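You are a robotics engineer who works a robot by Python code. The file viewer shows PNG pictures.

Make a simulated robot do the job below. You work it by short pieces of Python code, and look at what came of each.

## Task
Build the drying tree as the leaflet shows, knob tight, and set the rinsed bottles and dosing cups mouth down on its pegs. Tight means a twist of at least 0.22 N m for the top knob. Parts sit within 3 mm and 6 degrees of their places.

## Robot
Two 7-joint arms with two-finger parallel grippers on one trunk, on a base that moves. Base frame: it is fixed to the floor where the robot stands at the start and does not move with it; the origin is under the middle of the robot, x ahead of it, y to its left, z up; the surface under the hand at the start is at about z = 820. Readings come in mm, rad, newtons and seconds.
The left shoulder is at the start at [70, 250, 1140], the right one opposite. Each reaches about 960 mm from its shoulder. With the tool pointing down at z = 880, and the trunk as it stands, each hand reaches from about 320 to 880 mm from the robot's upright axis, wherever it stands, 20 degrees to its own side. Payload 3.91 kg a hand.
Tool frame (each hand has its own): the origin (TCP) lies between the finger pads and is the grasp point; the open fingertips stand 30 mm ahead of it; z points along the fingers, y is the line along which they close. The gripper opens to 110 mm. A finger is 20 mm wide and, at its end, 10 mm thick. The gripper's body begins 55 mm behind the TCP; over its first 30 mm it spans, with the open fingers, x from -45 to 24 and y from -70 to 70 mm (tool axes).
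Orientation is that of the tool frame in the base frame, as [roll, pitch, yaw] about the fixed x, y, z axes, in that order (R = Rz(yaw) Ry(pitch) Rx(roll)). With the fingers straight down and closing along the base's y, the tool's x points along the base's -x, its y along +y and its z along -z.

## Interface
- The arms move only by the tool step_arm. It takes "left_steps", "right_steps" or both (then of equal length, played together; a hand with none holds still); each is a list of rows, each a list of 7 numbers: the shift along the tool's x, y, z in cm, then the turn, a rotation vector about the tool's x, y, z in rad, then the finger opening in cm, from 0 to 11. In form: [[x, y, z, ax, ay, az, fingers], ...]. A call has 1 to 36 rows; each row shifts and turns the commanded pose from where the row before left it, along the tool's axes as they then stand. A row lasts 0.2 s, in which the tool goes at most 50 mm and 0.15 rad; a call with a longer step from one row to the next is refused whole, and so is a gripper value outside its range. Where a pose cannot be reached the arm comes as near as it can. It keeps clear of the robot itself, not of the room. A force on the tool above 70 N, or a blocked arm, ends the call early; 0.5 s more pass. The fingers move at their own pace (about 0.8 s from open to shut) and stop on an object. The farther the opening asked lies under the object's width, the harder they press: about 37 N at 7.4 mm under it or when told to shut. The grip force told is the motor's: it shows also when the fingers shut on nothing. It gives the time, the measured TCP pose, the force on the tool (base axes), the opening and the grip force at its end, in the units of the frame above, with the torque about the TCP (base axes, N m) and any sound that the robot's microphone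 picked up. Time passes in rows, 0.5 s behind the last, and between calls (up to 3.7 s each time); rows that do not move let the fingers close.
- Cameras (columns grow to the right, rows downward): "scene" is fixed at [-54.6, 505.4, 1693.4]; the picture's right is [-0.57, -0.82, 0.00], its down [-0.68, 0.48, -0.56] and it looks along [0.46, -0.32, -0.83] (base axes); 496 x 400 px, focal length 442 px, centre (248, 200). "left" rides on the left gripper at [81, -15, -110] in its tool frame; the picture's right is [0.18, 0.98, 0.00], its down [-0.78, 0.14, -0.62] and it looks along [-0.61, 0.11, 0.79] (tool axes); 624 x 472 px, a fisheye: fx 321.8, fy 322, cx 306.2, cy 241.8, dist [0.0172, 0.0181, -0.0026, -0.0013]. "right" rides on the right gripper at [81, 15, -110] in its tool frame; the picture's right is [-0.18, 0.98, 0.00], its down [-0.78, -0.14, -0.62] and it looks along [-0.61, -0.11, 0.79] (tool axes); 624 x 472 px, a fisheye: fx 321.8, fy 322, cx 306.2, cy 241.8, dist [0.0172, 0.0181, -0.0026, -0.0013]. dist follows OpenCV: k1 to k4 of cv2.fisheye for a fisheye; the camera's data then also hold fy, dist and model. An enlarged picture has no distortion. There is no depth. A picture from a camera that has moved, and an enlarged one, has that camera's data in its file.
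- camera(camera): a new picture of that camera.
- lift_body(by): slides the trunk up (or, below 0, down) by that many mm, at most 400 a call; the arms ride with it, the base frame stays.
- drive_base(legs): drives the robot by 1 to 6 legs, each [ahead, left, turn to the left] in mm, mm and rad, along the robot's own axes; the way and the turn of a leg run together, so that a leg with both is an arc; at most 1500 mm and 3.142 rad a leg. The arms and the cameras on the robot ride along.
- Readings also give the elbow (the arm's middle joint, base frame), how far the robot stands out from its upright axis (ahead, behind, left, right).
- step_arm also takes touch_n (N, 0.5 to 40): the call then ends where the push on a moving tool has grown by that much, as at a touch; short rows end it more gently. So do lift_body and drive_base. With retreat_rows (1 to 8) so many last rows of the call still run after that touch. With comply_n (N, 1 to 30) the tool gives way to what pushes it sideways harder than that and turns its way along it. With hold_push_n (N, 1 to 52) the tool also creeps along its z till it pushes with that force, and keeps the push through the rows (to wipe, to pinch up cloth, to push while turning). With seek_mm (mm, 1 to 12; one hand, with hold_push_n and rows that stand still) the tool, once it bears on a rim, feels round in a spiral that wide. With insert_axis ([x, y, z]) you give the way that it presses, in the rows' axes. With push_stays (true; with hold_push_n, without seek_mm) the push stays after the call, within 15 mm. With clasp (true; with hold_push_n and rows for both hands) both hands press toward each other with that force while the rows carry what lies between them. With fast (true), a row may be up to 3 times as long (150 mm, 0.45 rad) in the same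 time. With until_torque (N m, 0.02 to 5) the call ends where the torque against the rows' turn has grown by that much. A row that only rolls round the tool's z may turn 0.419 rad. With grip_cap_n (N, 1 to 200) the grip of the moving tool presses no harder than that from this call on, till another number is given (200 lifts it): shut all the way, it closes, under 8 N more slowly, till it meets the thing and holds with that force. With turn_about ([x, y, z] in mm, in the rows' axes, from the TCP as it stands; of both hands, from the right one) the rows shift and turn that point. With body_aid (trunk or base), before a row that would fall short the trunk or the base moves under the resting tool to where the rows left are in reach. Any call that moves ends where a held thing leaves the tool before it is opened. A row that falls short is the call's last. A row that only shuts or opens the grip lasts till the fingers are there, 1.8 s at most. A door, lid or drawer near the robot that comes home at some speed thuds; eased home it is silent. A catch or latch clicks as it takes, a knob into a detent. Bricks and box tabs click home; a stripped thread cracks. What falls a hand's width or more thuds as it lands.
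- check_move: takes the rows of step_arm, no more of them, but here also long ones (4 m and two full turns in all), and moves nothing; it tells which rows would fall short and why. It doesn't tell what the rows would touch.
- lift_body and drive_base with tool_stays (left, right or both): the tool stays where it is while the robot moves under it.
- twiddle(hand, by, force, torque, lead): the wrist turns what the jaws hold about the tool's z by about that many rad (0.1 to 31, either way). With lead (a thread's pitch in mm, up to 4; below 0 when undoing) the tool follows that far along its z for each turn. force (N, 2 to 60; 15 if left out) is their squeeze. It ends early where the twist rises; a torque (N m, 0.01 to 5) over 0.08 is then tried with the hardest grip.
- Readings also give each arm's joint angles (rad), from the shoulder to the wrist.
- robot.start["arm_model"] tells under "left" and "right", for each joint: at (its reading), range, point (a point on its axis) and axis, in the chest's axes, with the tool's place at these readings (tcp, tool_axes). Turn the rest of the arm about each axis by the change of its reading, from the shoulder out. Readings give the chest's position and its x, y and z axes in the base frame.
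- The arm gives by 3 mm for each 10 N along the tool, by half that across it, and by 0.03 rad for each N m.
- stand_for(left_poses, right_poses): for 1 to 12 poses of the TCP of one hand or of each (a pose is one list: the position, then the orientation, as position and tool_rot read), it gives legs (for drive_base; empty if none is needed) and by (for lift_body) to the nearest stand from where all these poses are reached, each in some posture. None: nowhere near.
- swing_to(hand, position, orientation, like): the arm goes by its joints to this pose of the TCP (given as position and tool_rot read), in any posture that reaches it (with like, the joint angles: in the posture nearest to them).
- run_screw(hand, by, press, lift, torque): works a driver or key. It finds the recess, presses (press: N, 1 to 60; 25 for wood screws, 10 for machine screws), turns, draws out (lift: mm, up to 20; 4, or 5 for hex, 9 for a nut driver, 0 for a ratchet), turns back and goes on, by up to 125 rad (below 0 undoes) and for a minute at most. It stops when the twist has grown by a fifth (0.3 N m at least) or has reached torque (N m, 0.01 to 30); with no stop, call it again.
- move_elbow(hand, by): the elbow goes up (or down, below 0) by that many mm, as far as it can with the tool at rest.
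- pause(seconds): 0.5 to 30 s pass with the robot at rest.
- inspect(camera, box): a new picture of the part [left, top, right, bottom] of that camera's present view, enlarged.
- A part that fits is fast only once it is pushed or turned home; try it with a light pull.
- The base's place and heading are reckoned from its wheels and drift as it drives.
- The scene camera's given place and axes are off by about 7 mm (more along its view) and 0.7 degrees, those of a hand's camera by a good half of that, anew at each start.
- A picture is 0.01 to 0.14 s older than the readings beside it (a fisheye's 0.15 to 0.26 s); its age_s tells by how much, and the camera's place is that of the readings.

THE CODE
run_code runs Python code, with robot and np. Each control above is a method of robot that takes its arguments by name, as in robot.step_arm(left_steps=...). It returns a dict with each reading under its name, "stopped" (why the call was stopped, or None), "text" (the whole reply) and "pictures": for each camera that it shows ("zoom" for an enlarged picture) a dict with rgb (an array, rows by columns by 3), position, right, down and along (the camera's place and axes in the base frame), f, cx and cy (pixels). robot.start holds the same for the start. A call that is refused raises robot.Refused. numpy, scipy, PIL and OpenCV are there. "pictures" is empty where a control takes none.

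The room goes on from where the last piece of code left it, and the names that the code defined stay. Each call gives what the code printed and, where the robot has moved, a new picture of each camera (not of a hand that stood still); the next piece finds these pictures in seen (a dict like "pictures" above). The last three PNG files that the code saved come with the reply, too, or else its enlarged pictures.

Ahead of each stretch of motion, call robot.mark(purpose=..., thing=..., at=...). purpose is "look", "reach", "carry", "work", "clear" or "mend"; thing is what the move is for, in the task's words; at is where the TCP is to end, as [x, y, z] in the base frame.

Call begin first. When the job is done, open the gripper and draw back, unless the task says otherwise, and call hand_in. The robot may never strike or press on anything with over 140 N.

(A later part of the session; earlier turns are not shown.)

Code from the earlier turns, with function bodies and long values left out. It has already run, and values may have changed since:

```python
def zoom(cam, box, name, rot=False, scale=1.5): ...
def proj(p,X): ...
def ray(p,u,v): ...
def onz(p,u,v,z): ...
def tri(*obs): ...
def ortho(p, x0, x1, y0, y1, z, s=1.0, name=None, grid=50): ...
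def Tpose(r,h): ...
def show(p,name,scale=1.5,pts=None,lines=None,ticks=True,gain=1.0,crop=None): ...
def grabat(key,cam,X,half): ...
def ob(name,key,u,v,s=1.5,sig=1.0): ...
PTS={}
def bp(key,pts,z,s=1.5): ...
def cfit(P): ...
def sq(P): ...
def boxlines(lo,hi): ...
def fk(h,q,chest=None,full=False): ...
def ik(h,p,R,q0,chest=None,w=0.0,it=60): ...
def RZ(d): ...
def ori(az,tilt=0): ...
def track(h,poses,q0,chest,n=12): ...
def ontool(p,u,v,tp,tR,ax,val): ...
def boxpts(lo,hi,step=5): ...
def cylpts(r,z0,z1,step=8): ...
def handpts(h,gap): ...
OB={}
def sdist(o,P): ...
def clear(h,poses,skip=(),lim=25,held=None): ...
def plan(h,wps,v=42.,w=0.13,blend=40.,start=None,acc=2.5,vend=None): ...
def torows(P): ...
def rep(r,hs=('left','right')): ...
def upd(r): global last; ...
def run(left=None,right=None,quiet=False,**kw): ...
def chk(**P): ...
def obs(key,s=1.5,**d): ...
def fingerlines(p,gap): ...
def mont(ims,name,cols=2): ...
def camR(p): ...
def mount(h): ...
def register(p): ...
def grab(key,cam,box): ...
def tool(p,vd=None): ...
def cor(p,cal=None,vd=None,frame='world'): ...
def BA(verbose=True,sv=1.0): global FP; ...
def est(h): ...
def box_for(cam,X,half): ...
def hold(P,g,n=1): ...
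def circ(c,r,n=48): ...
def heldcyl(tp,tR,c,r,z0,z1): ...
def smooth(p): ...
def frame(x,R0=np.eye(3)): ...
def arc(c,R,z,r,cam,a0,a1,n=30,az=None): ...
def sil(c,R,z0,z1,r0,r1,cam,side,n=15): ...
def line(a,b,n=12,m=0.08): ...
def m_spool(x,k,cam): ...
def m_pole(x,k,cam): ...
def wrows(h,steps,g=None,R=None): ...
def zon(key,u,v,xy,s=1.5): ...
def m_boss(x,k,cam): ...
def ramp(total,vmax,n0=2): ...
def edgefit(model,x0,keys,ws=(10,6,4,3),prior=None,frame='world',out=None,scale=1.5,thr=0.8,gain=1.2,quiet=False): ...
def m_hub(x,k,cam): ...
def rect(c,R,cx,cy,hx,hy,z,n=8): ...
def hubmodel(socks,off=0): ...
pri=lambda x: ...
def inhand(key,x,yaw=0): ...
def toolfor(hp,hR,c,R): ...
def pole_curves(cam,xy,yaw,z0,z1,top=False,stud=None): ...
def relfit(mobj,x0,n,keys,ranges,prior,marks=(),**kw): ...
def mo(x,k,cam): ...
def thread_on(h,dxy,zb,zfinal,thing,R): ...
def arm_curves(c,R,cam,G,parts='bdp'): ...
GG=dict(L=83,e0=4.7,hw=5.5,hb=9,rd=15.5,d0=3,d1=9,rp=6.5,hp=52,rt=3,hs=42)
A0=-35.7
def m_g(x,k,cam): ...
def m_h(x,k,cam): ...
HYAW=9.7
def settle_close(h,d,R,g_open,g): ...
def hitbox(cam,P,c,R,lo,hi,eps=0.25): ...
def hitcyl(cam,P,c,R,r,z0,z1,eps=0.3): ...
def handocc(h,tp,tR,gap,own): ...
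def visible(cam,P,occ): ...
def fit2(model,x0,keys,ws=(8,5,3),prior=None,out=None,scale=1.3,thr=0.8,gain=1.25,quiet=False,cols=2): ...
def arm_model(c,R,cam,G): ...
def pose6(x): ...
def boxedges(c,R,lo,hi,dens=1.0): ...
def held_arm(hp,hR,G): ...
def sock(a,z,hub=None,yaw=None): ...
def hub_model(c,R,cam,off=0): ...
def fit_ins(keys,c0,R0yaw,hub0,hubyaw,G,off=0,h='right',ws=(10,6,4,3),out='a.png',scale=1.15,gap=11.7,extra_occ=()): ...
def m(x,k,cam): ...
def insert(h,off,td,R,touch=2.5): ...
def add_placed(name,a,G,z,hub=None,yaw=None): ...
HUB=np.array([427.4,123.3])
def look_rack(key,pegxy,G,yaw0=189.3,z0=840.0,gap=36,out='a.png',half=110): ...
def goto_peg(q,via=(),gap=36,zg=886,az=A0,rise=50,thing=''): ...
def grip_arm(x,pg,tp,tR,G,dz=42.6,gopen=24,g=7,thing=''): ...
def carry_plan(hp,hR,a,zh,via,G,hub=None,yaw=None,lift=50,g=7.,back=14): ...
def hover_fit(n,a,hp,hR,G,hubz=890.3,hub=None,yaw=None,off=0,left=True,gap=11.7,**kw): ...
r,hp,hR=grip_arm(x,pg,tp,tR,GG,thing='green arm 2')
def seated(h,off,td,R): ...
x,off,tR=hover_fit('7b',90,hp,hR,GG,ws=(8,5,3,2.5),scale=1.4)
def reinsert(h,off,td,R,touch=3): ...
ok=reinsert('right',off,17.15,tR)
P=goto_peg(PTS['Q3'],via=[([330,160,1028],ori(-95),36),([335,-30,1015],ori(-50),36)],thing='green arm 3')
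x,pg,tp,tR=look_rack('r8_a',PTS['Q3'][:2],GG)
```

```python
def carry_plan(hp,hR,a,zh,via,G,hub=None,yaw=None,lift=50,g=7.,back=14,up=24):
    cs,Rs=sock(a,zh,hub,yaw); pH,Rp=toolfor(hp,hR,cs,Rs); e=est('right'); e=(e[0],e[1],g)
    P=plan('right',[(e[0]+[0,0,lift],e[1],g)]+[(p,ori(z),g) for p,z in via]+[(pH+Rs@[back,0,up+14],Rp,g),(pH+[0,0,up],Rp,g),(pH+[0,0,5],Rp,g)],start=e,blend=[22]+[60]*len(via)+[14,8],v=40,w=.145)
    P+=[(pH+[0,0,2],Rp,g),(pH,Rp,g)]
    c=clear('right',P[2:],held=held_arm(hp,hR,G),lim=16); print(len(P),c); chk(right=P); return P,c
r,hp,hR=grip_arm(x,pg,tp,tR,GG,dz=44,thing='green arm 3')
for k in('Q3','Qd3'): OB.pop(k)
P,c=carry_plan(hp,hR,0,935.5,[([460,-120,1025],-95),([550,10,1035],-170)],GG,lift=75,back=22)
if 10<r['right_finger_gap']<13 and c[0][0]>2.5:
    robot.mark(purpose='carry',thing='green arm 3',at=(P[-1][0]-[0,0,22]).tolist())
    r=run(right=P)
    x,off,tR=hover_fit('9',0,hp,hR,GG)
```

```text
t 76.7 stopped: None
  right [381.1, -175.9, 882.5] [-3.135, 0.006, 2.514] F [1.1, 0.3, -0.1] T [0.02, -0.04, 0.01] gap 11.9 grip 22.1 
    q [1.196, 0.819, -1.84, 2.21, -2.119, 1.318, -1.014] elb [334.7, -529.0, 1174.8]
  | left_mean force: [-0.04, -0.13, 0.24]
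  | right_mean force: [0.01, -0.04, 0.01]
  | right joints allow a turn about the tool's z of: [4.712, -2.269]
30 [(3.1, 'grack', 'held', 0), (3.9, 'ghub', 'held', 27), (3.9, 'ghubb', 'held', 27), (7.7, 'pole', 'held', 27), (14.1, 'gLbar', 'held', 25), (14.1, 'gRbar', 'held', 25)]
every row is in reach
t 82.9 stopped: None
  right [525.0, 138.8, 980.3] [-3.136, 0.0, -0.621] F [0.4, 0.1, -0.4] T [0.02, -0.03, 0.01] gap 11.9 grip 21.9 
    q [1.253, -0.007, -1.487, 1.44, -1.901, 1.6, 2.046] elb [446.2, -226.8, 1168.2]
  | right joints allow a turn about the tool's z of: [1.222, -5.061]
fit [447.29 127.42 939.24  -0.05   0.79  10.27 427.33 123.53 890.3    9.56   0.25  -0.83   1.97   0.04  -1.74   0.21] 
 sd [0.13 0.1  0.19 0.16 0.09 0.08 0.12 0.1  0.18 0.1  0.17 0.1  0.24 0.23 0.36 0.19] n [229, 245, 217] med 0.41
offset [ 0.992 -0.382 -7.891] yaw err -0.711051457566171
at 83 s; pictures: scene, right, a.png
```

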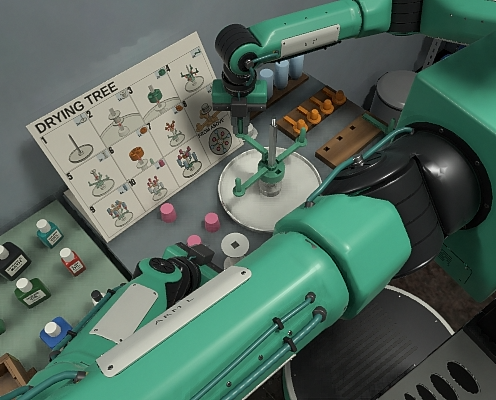

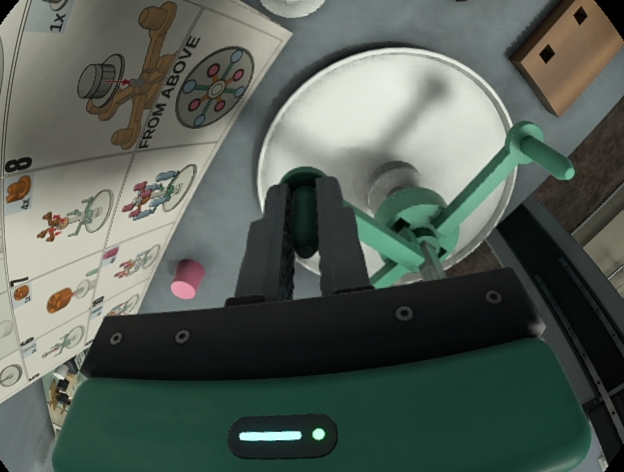

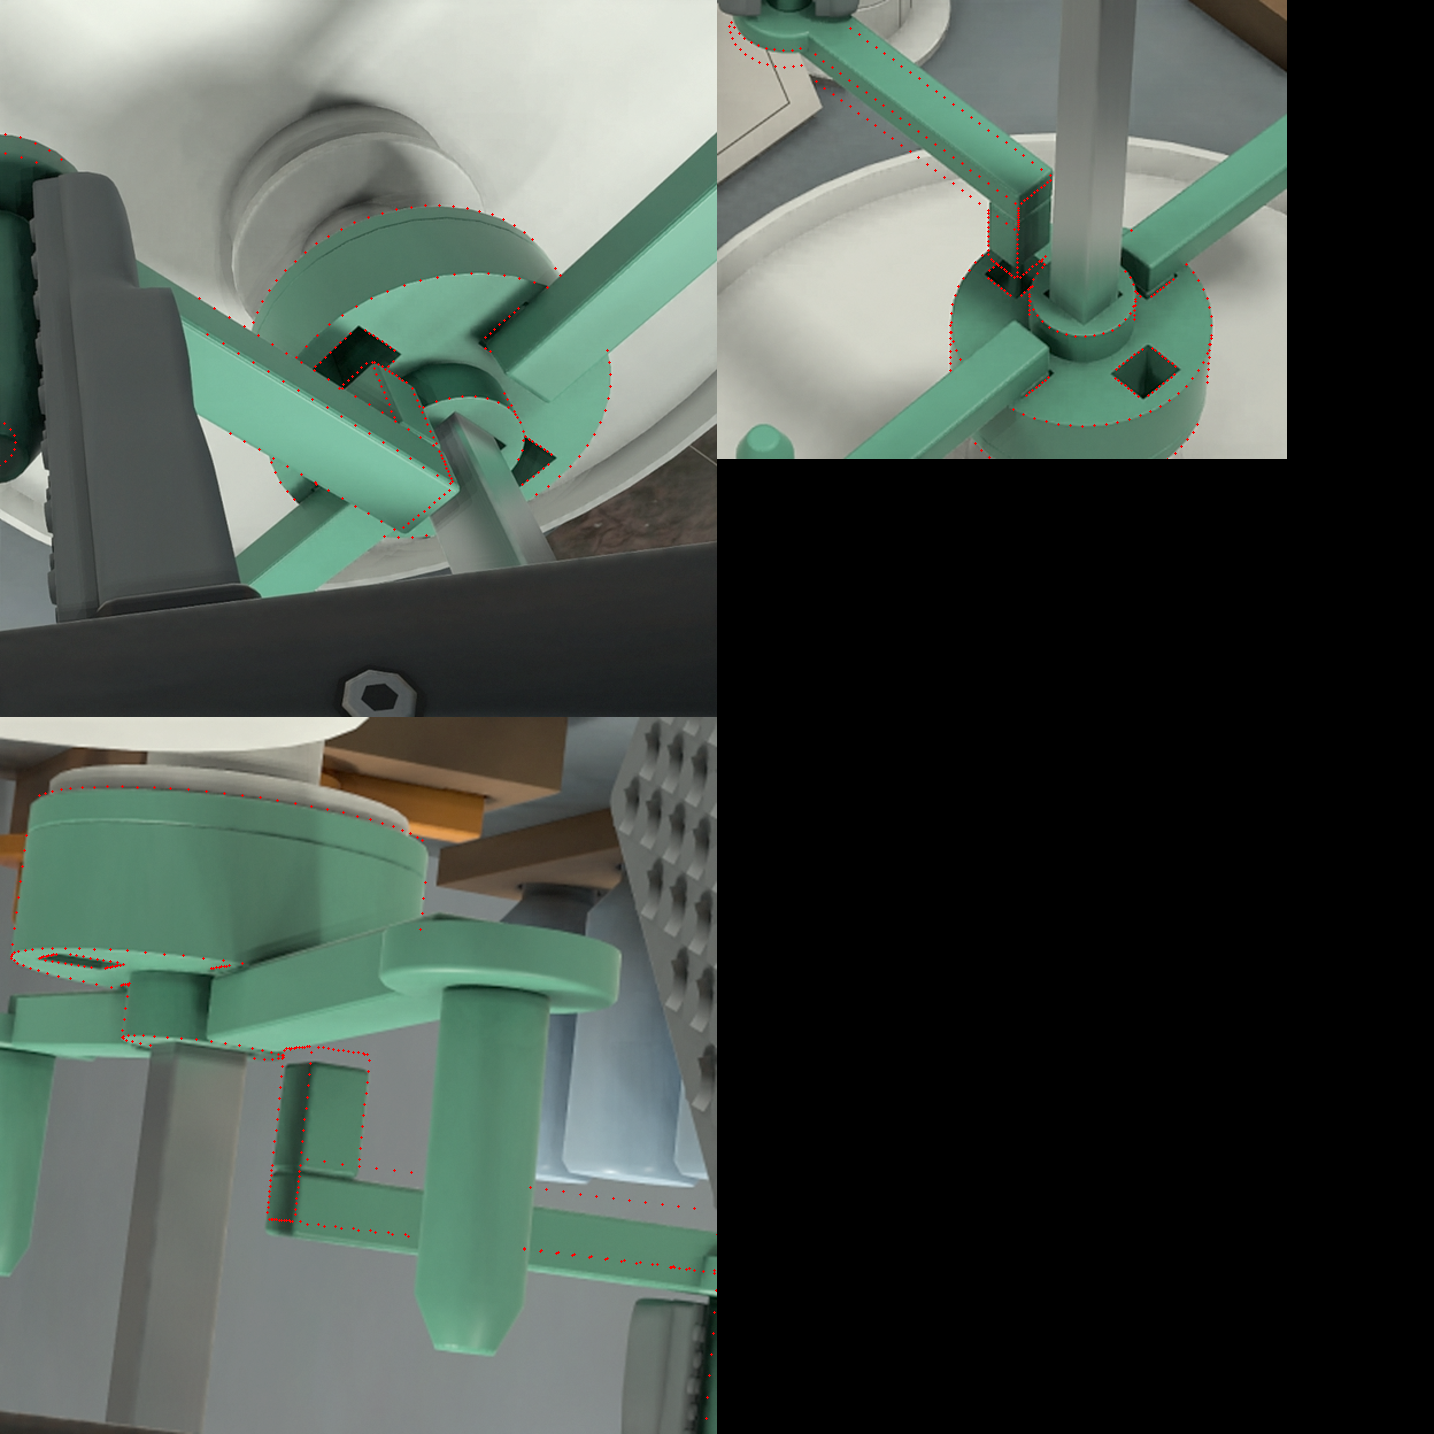

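```python
def hover_fit(n,a,hp,hR,G,hubz=890.3,hub=None,yaw=None,off=0,left=True,gap=11.7,dzs=(1.5,4.5),regrab=True,scene=True,**kw):
    hub=HUB if hub is None else hub; yaw=HYAW if yaw is None else yaw
    e=est('right'); c0=e[0]+e[1]@hp; Rw=e[1]@hR; y0=np.degrees(np.arctan2(Rw[1,0],Rw[0,0])); y0=yaw+a+((y0-yaw-a+180)%360-180)
    cs,Rs=sock(a,hubz+33,hub,yaw); keys=[f'r{n}']+([f's{n}'] if scene else [])+([f'l{n}'] if left else [])
    if regrab:
        grabat(keys[0],'right',cs+Rs@[12,0,0],85)
        if scene: grabat(f's{n}','scene',cs+Rs@[6,0,0],24)
        if left: est('left'); grabat(f'l{n}','left',cs+Rs@[5,0,0],38 if left is True else left)
    best=None
    import io,contextlib
    for dz in dzs:
        with contextlib.redirect_stdout(io.StringIO()):
            x,tb,tR,tp=fit_ins(keys,c0+[0,0,dz],y0,np.r_[hub,hubz],yaw-off,G,off=off,gap=gap,out=None,ws=(12,7,4))
        if best is None or fit2.med<best[0]: best=(fit2.med,x)
    x=best[1]
    x,tb,tR,tp=fit_ins(keys,x[:3],x[5],np.r_[hub,hubz],yaw-off,G,off=off,gap=gap,ws=(8,5,3,2.5),**kw)
    cs,Rs=sock(a,x[8]+23.9,x[6:8],x[9]+off); print('offset',cs-tb,'yaw err',x[9]+off+a-x[5],'z vs guess',x[2]-c0[2]); return x,cs-tb,tR
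x,off,tR=hover_fit('9',0,hp,hR,GG,regrab=False,dzs=(3,6))
```

```text
fit [448.19 126.7  941.39   0.34   0.08   9.92 427.36 123.54 890.25   9.59   0.52  -0.84   2.2   -1.05   0.75   0.41] 
 sd [0.13 0.1  0.18 0.12 0.05 0.06 0.12 0.1  0.18 0.1  0.17 0.1  0.23 0.2  0.31 0.18] n [241, 323, 291] med 0.36
offset [ -0.094   0.242 -10.097] yaw err -0.32941630740510597 z vs guess 4.696256660341078
at 83 s; pictures: a.png
```

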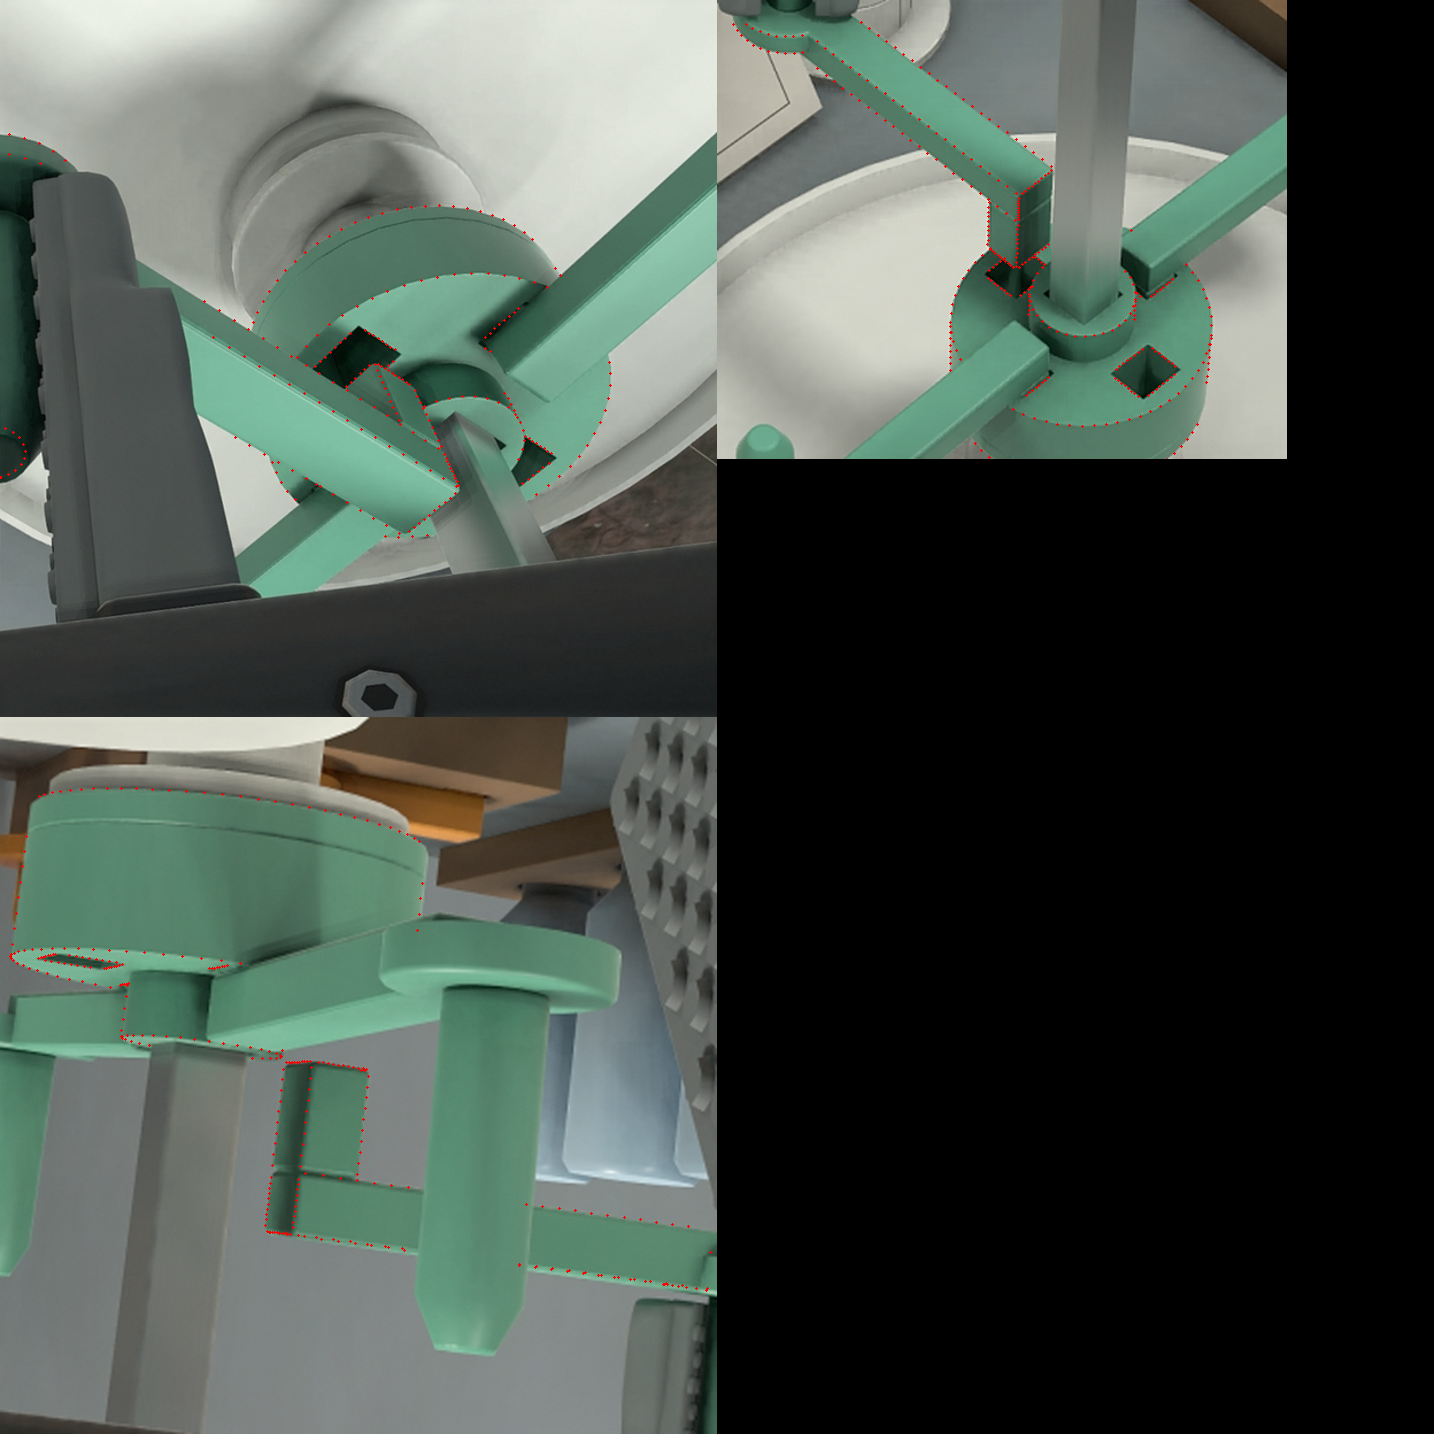

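```python
ok=seated('right',off,17.15,tR); print(ok)
show(grabat('s7','scene',np.r_[HUB,920],24),'b.png',1.5)
if ok:
    add_placed('gF',0,GG,914.3)
    P=goto_peg(PTS['Q4'],via=[([520,0,1028],ori(-170),36)],thing='green arm 4')
    r=run(right=P)
    x,pg,tp,tR=look_rack('r10_a',PTS['Q4'][:2],GG)
```

```text
t 86.4 stopped: stopped in row 15 (right hand): the force on the tool changed by as much as was asked; the commanded pose now lies on the row's line, as far along as the tool got
  right [525.8, 141.6, 955.1] [-3.135, 0.003, -0.62] F [0.0, -0.5, 0.6] T [0.02, 0.07, 0.0] gap 11.9 grip 21.8 
    q [1.222, -0.01, -1.513, 1.414, -1.927, 1.566, 2.033] elb [444.8, -225.9, 1152.5]
  | right joints allow a turn about the tool's z of: [1.047, -5.061]
  | stopped in row 15 (right hand): the force on the tool changed by as much as was asked; the commanded pose now lies on the row's line, as far along as the tool got
went down 25.8 to rim 10.1 to seat 27.2 rows 15
True
29 [(1.5, 'gFbar', 'finger', 0), (1.5, 'gFdisc', 'finger', 0), (7.5, 'grack', 'finger', 27), (7.6, 'gFpeg', 'finger', 0), (7.8, 'Qd4', 'finger', 27), (11.1, 'Q4', 'finger', 26)]
every row is in reach
t 92.7 stopped: None
  right [386.9, -229.7, 885.4] [3.141, -0.004, 2.511] F [-0.4, 0.0, 0.8] T [0.02, 0.01, -0.01] gap 35.6 grip 0.1 
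    q [1.204, 0.963, -1.847, 2.206, -2.103, 1.251, -1.152] elb [296.9, -564.3, 1199.7]
  | right joints allow a turn about the tool's z of: [4.363, -2.094]
fit [ 465.03 -215.18  841.14  189.24] 
 sd [0.07 0.07 0.14 0.06] n [133] med 0.3
peg-tcp [  0.963   1.768 -44.794]
at 93 s; pictures: scene, right, b.png, a.png
```

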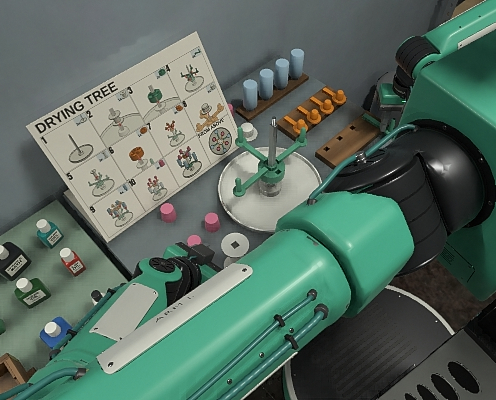

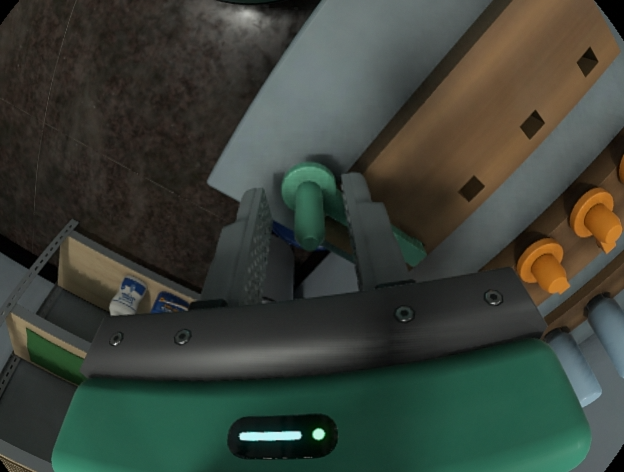

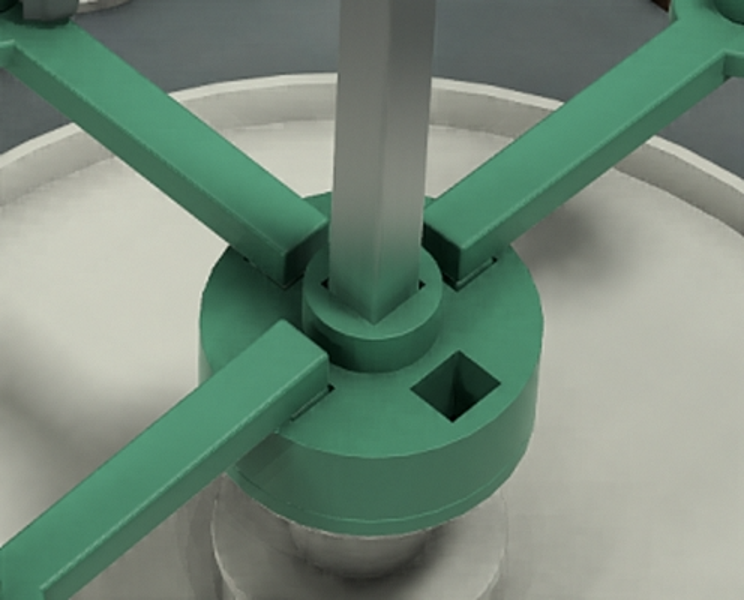

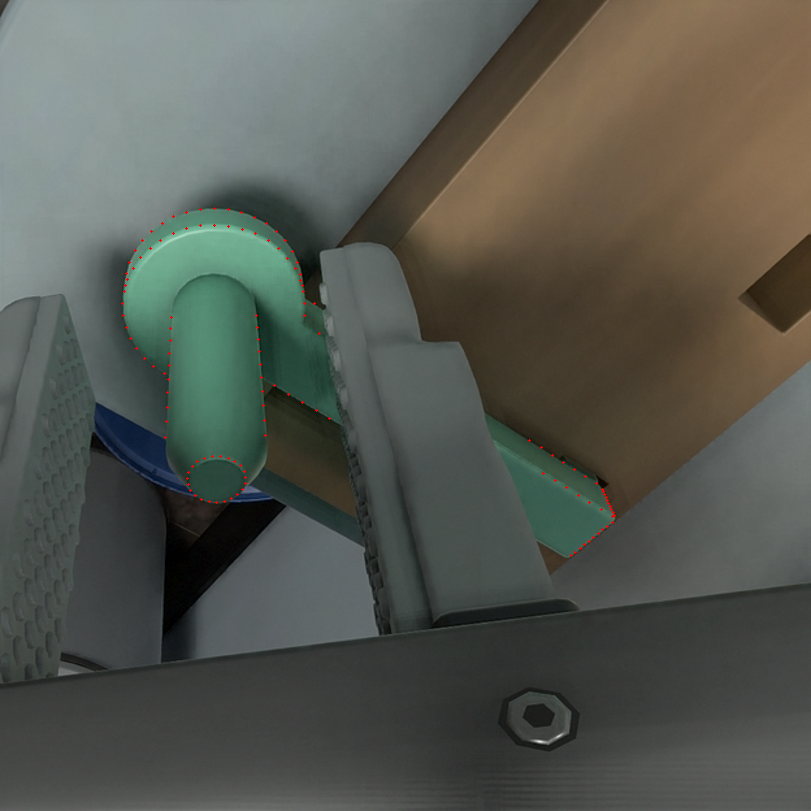

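```python
r,hp,hR=grip_arm(x,pg,tp,tR,GG,dz=44.3,thing='green arm 4'); hp=hp+[0,0,-2]
for k in('Q4','Qd4'): OB.pop(k)
P,c=carry_plan(hp,hR,180,935.5,[([335,-60,1025],A0)],GG,lift=70,back=18)
if 10<r['right_finger_gap']<13 and c[0][0]>2.5:
    robot.mark(purpose='carry',thing='green arm 4',at=(P[-1][0]-[0,0,22]).tolist())
    r=run(right=P)
    x,off,tR=hover_fit('11',180,hp,hR,GG,dzs=(-1,2,5))
```

```text
t 94.0 stopped: None
  right [390.1, -226.8, 884.4] [3.138, -0.004, 2.512] F [0.5, -0.4, 0.4] T [0.03, -0.01, 0.0] gap 11.7 grip 23.2 
    q [1.204, 0.958, -1.845, 2.203, -2.101, 1.25, -1.154] elb [296.4, -567.4, 1202.6]
  | left_mean force: [-0.07, -0.3, 0.14]
  | right_mean force: [-0.11, 0.16, 0.66]
  | right joints allow a turn about the tool's z of: [4.363, -2.094]
17 [(3.4, 'ghubb', 'held', 14), (3.8, 'ghub', 'held', 14), (7.5, 'pole', 'held', 11), (8.5, 'grack', 'held', 0), (14.1, 'gLbar', 'held', 12), (14.1, 'gRbar', 'held', 12)]
every row is in reach
t 97.5 stopped: None
  right [327.5, 107.0, 976.3] [-3.141, -0.001, 2.517] F [-0.3, 0.4, -0.2] T [0.0, 0.01, 0.05] gap 11.7 grip 21.6 
    q [1.326, 0.028, -1.712, 1.993, -1.857, 1.538, -0.531] elb [456.2, -242.6, 1183.7]
  | right joints allow a turn about the tool's z of: [3.665, -2.443]
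fit [405.32 119.45 932.25  -0.5    0.   189.82 427.45 122.86 890.34  10.12  -0.37  -0.1    0.5   -0.56  -0.39   0.31] 
 sd [0.12 0.1  0.19 0.12 0.06 0.07 0.12 0.1  0.19 0.14 0.17 0.1  0.24 0.23 0.41 0.19] n [240, 237, 242] med 0.51
offset [ 1.461 -0.126 -0.863] yaw err 0.3066466361866844 z vs guess -2.9048814696925547
at 97 s; pictures: scene, right, a.png
```

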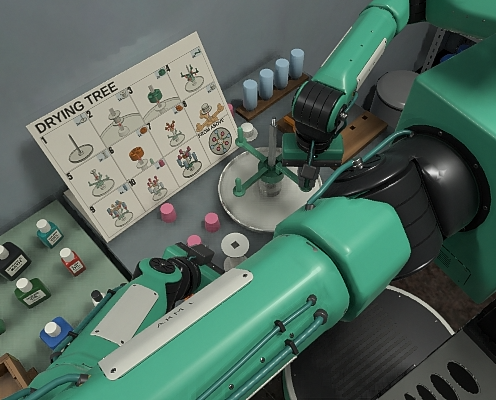

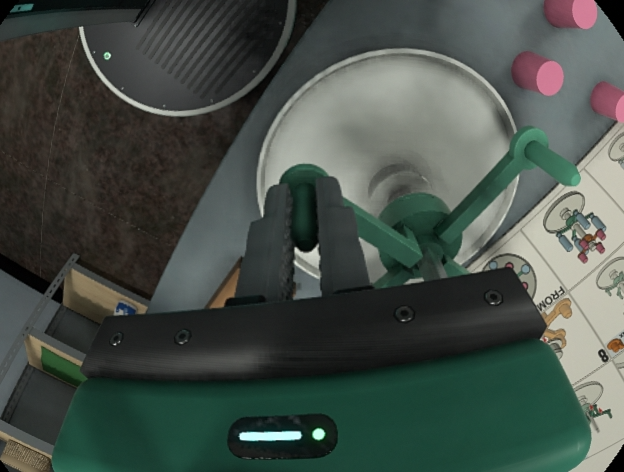

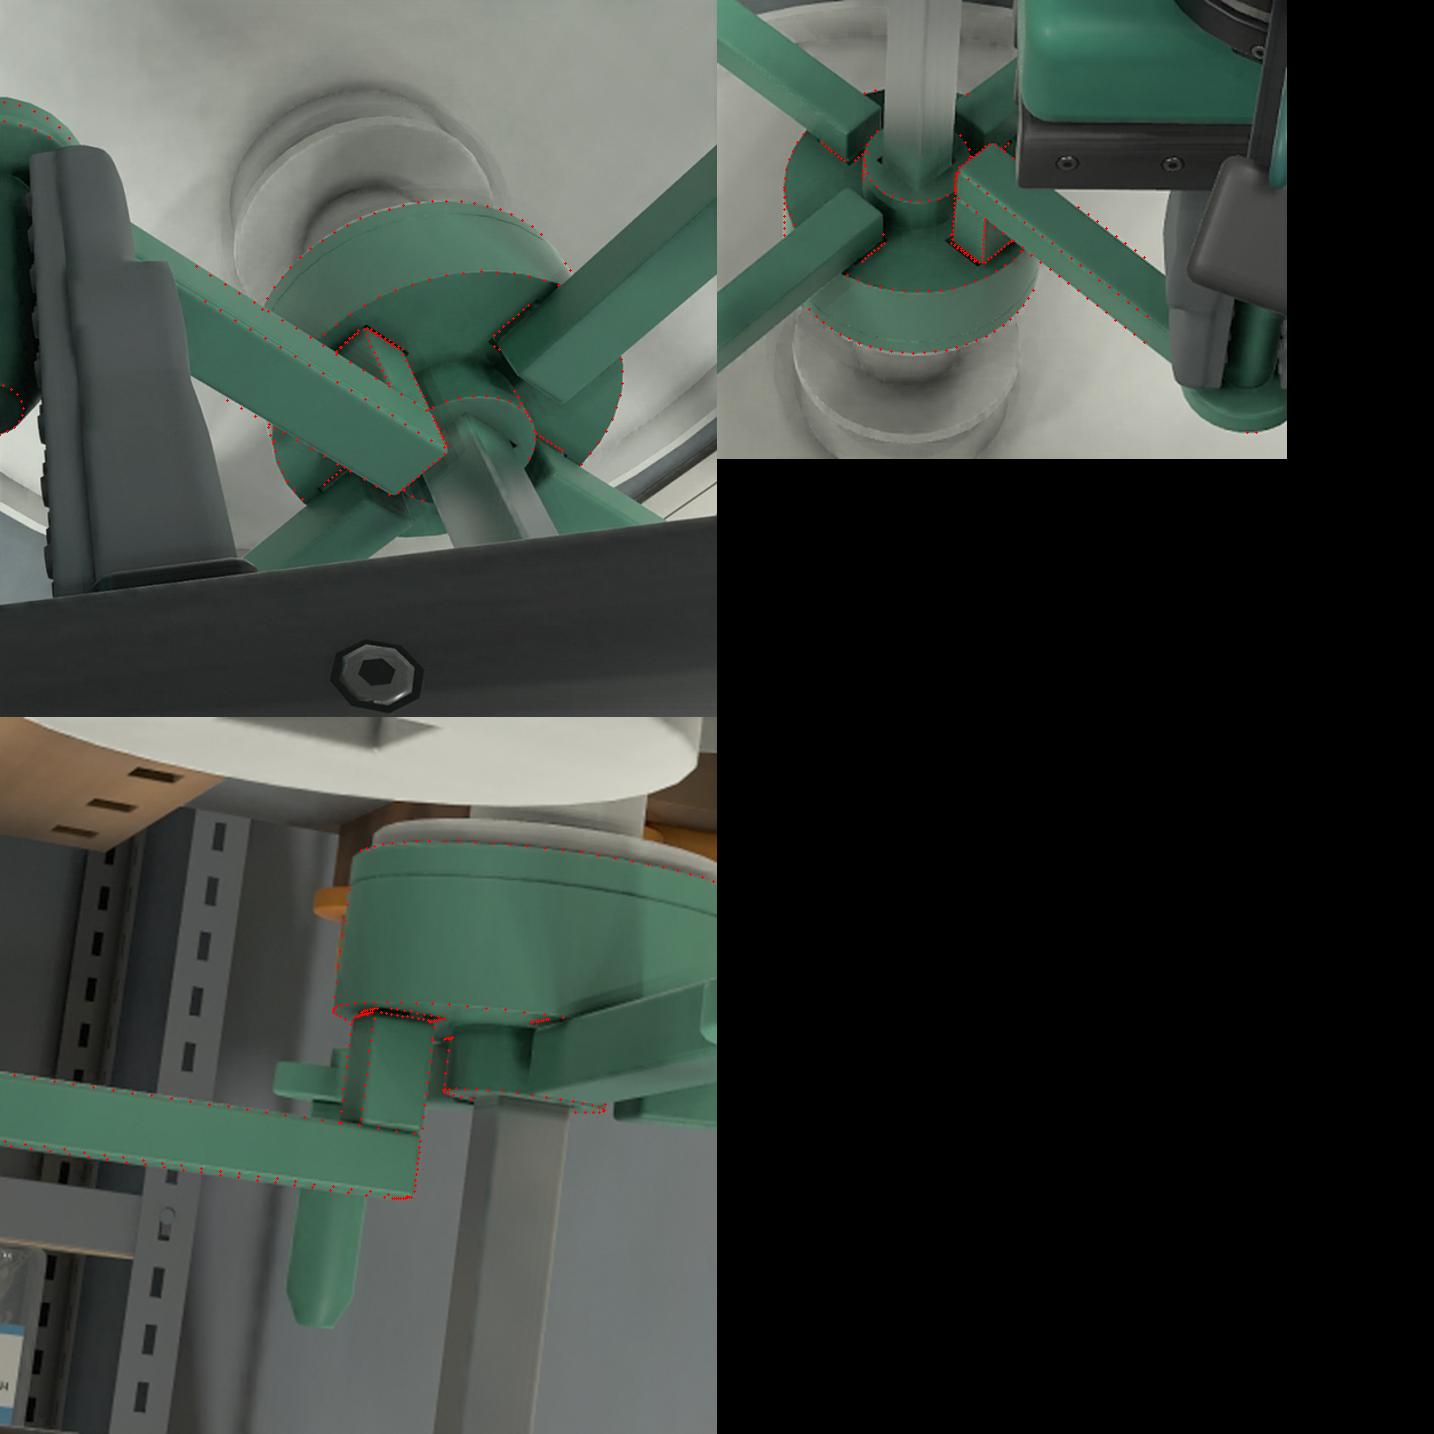

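```python
def reinsert(h,off,td,R,touch=3):
    dx,dy,dz=off; g=max(-dz,0)
    st=[[dx*.6,dy*.6,.3 if g<.5 else 0],[dx*.4,dy*.4,0]]+[[0,0,-(.8+g/3)]]*3+[[0,0,-s] for s in ramp(td-4.5,3.5,1)]+[[0,0,-1.2]]*4
    z0=est(h)[0][2]; r=run(**{h:wrows(h,st,R=R)},touch_n=touch); z1=est(h)[0][2]
    print('went down',round(z0-z1,1),'to seat',round(td-dz,1),'rows',len(st)); return (z0-z1)>td-dz-3.5
ok=reinsert('right',off,17.15,tR); print(ok)
show(grabat('s7','scene',np.r_[HUB,920],24),'b.png',1.5)
show(grabat('l7','left',np.r_[HUB,920],38),'c.png',1.2)
```

```text
t 99.1 stopped: stopped in row 6 (right hand): the force on the tool changed by as much as was asked; the commanded pose now lies on the row's line, as far along as the tool got
  right [330.1, 106.9, 974.3] [-3.14, 0.002, 2.52] F [-0.3, -0.4, 1.1] T [-0.02, 0.0, 0.02] gap 11.7 grip 22.4 
    q [1.325, 0.03, -1.714, 1.988, -1.859, 1.534, -0.538] elb [458.9, -240.5, 1185.1]
  | right joints allow a turn about the tool's z of: [3.665, -2.443]
  | stopped in row 6 (right hand): the force on the tool changed by as much as was asked; the commanded pose now lies on the row's line, as far along as the tool got
went down 1.7 to seat 18.0 rows 14
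False
at 99 s; pictures: scene, b.png, c.png
```

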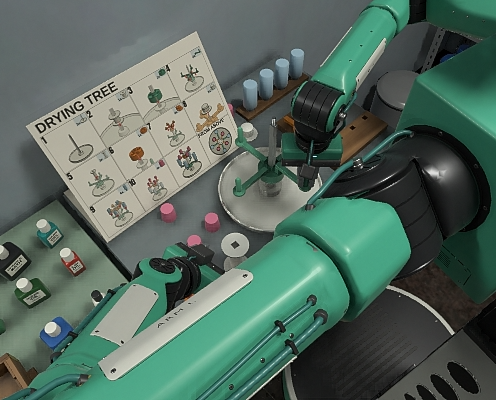

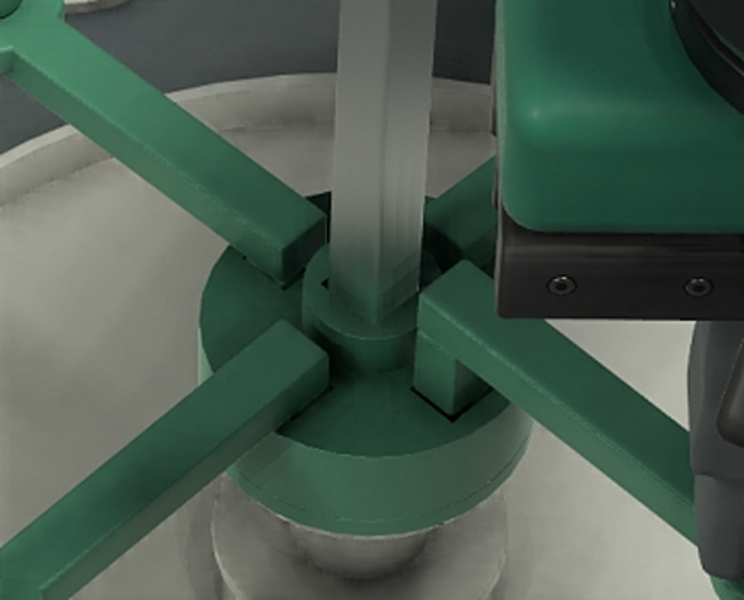

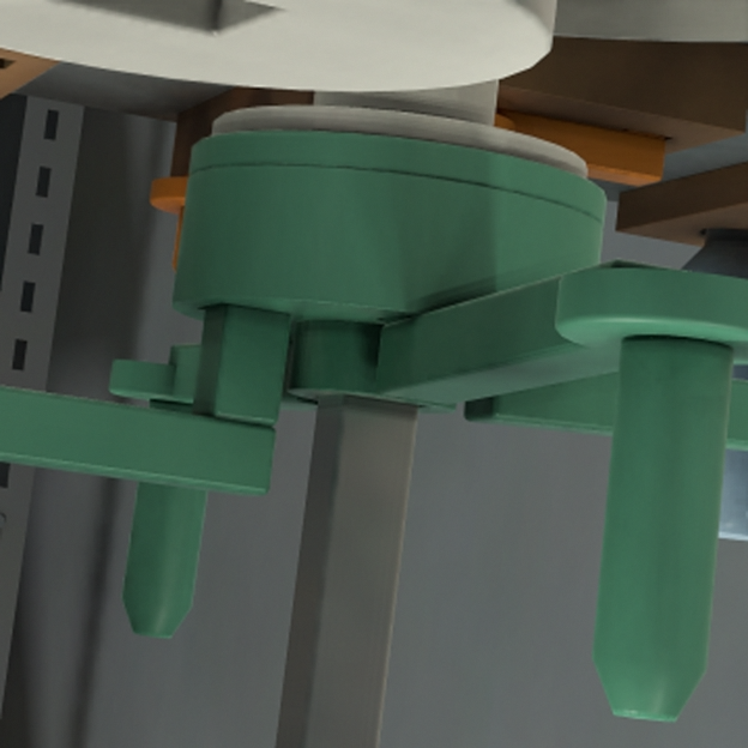

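```python
hp=hp+[0,0,3]
x,off,tR=hover_fit('12',180,hp,hR,GG,dzs=(-1,1))
print(RZ(HYAW+180).T@off)
cs,Rs=sock(180,914.3)
show(grabat('r12z','right',cs,25),'b.png',1.3,gain=1.5)
show(grabat('s12z','scene',cs,10),'c.png',1.5,gain=1.5)
```

```text
fit [407.48 119.26 931.05   0.56   0.21 189.25 427.6  123.1  890.28   9.36  -0.53  -0.95   0.14  -0.34   0.07   0.73] 
 sd [0.13 0.1  0.19 0.14 0.07 0.08 0.12 0.1  0.19 0.12 0.18 0.1  0.24 0.24 0.41 0.19] n [235, 231, 235] med 0.51
offset [-0.538  0.252  0.28 ] yaw err 0.1120767370798319 z vs guess 0.5155300508224627
[ 0.487 -0.339  0.28 ]
at 99 s; pictures: a.png, b.png, c.png
```

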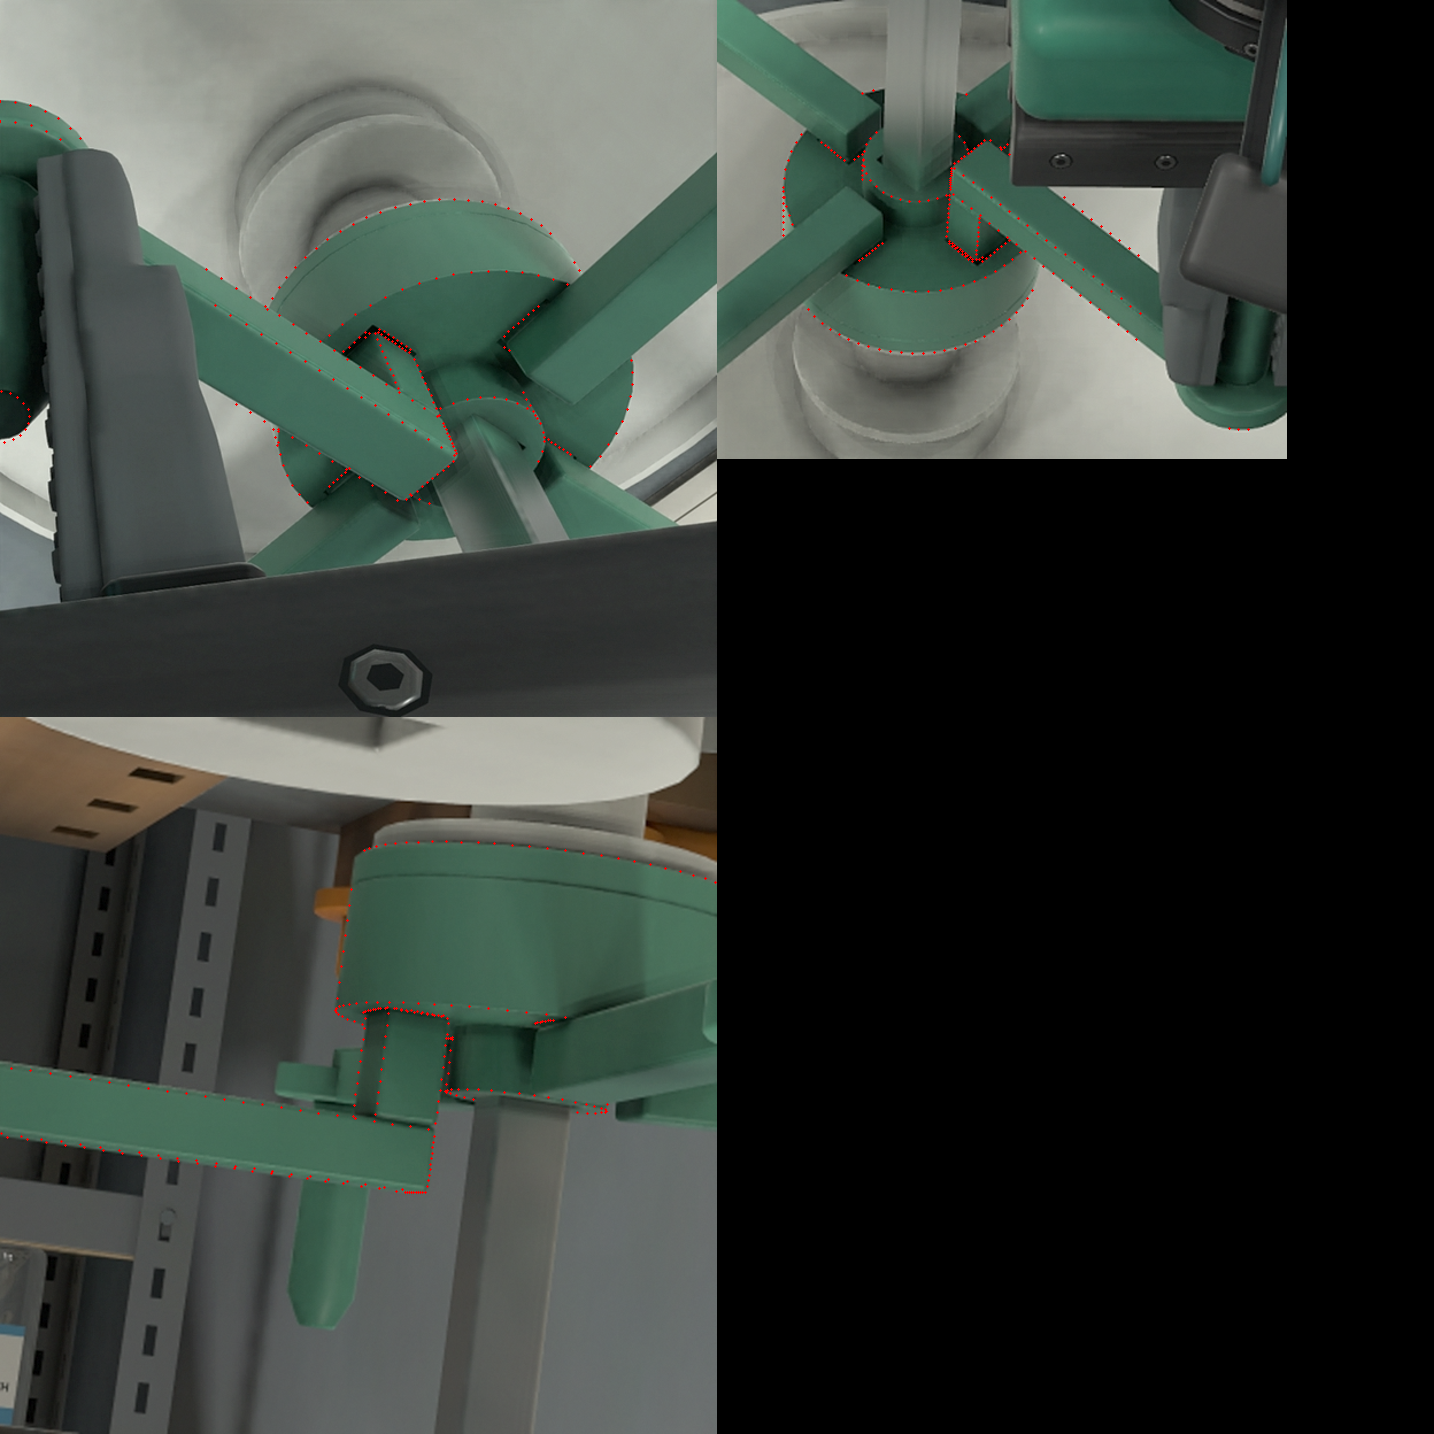

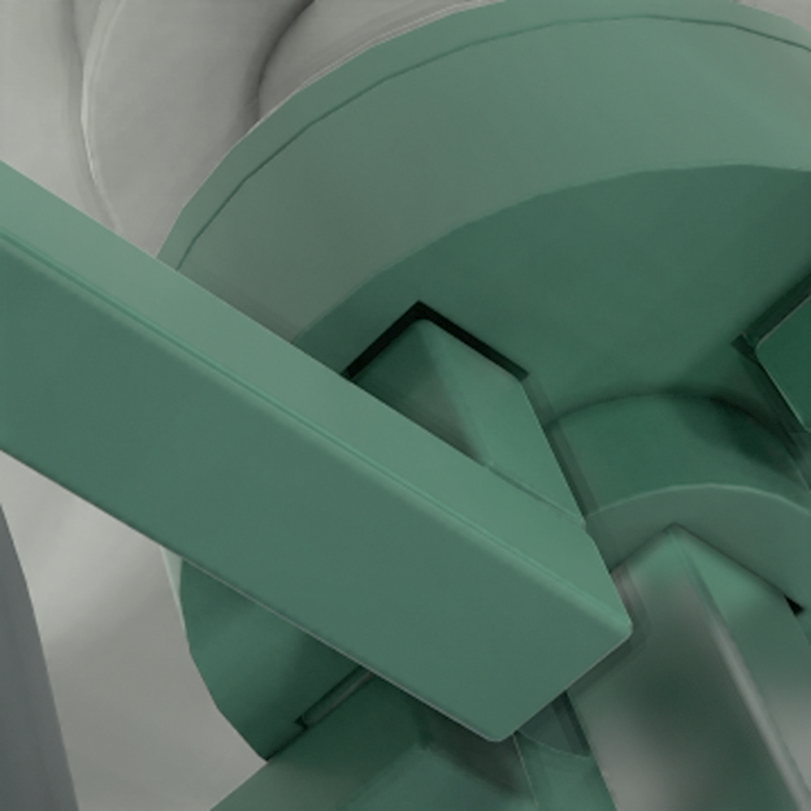

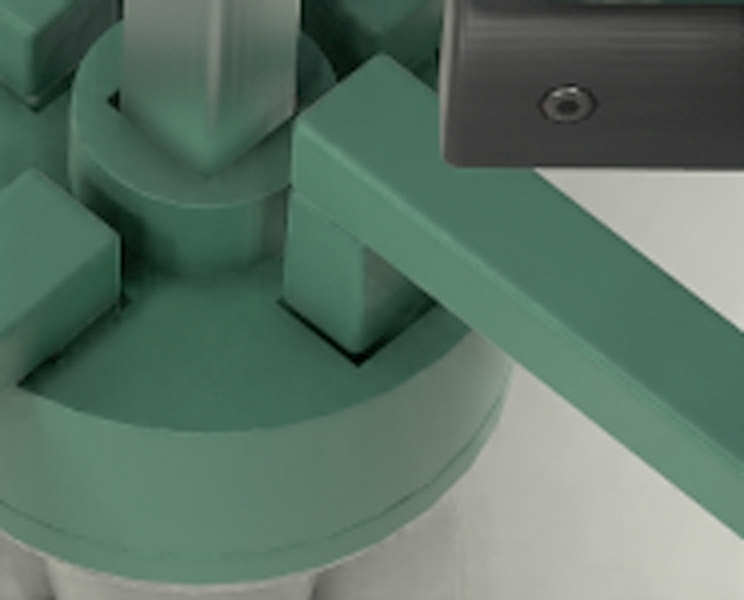

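```python
ok=reinsert('right',np.array([-.55,.38,.28]),17.15,tR); print(ok)
show(grabat('s7','scene',np.r_[HUB,920],24),'b.png',1.5)
show(grabat('l7','left',np.r_[HUB,920],38),'c.png',1.2)
```

```text
t 102.3 stopped: stopped in row 13 (right hand): the force on the tool changed by as much as was asked; the commanded pose now lies on the row's line, as far along as the tool got
  right [330.0, 106.9, 958.3] [-3.14, 0.002, 2.52] F [-0.4, -0.2, 0.8] T [-0.01, -0.02, 0.02] gap 11.7 grip 22.8 
    q [1.304, 0.03, -1.742, 1.974, -1.89, 1.515, -0.543] elb [455.8, -243.3, 1177.3]
  | right joints allow a turn about the tool's z of: [3.84, -2.443]
  | stopped in row 13 (right hand): the force on the tool changed by as much as was asked; the commanded pose now lies on the row's line, as far along as the tool got
went down 17.0 to seat 16.9 rows 14
True
at 102 s; pictures: scene, right, b.png, c.png
```

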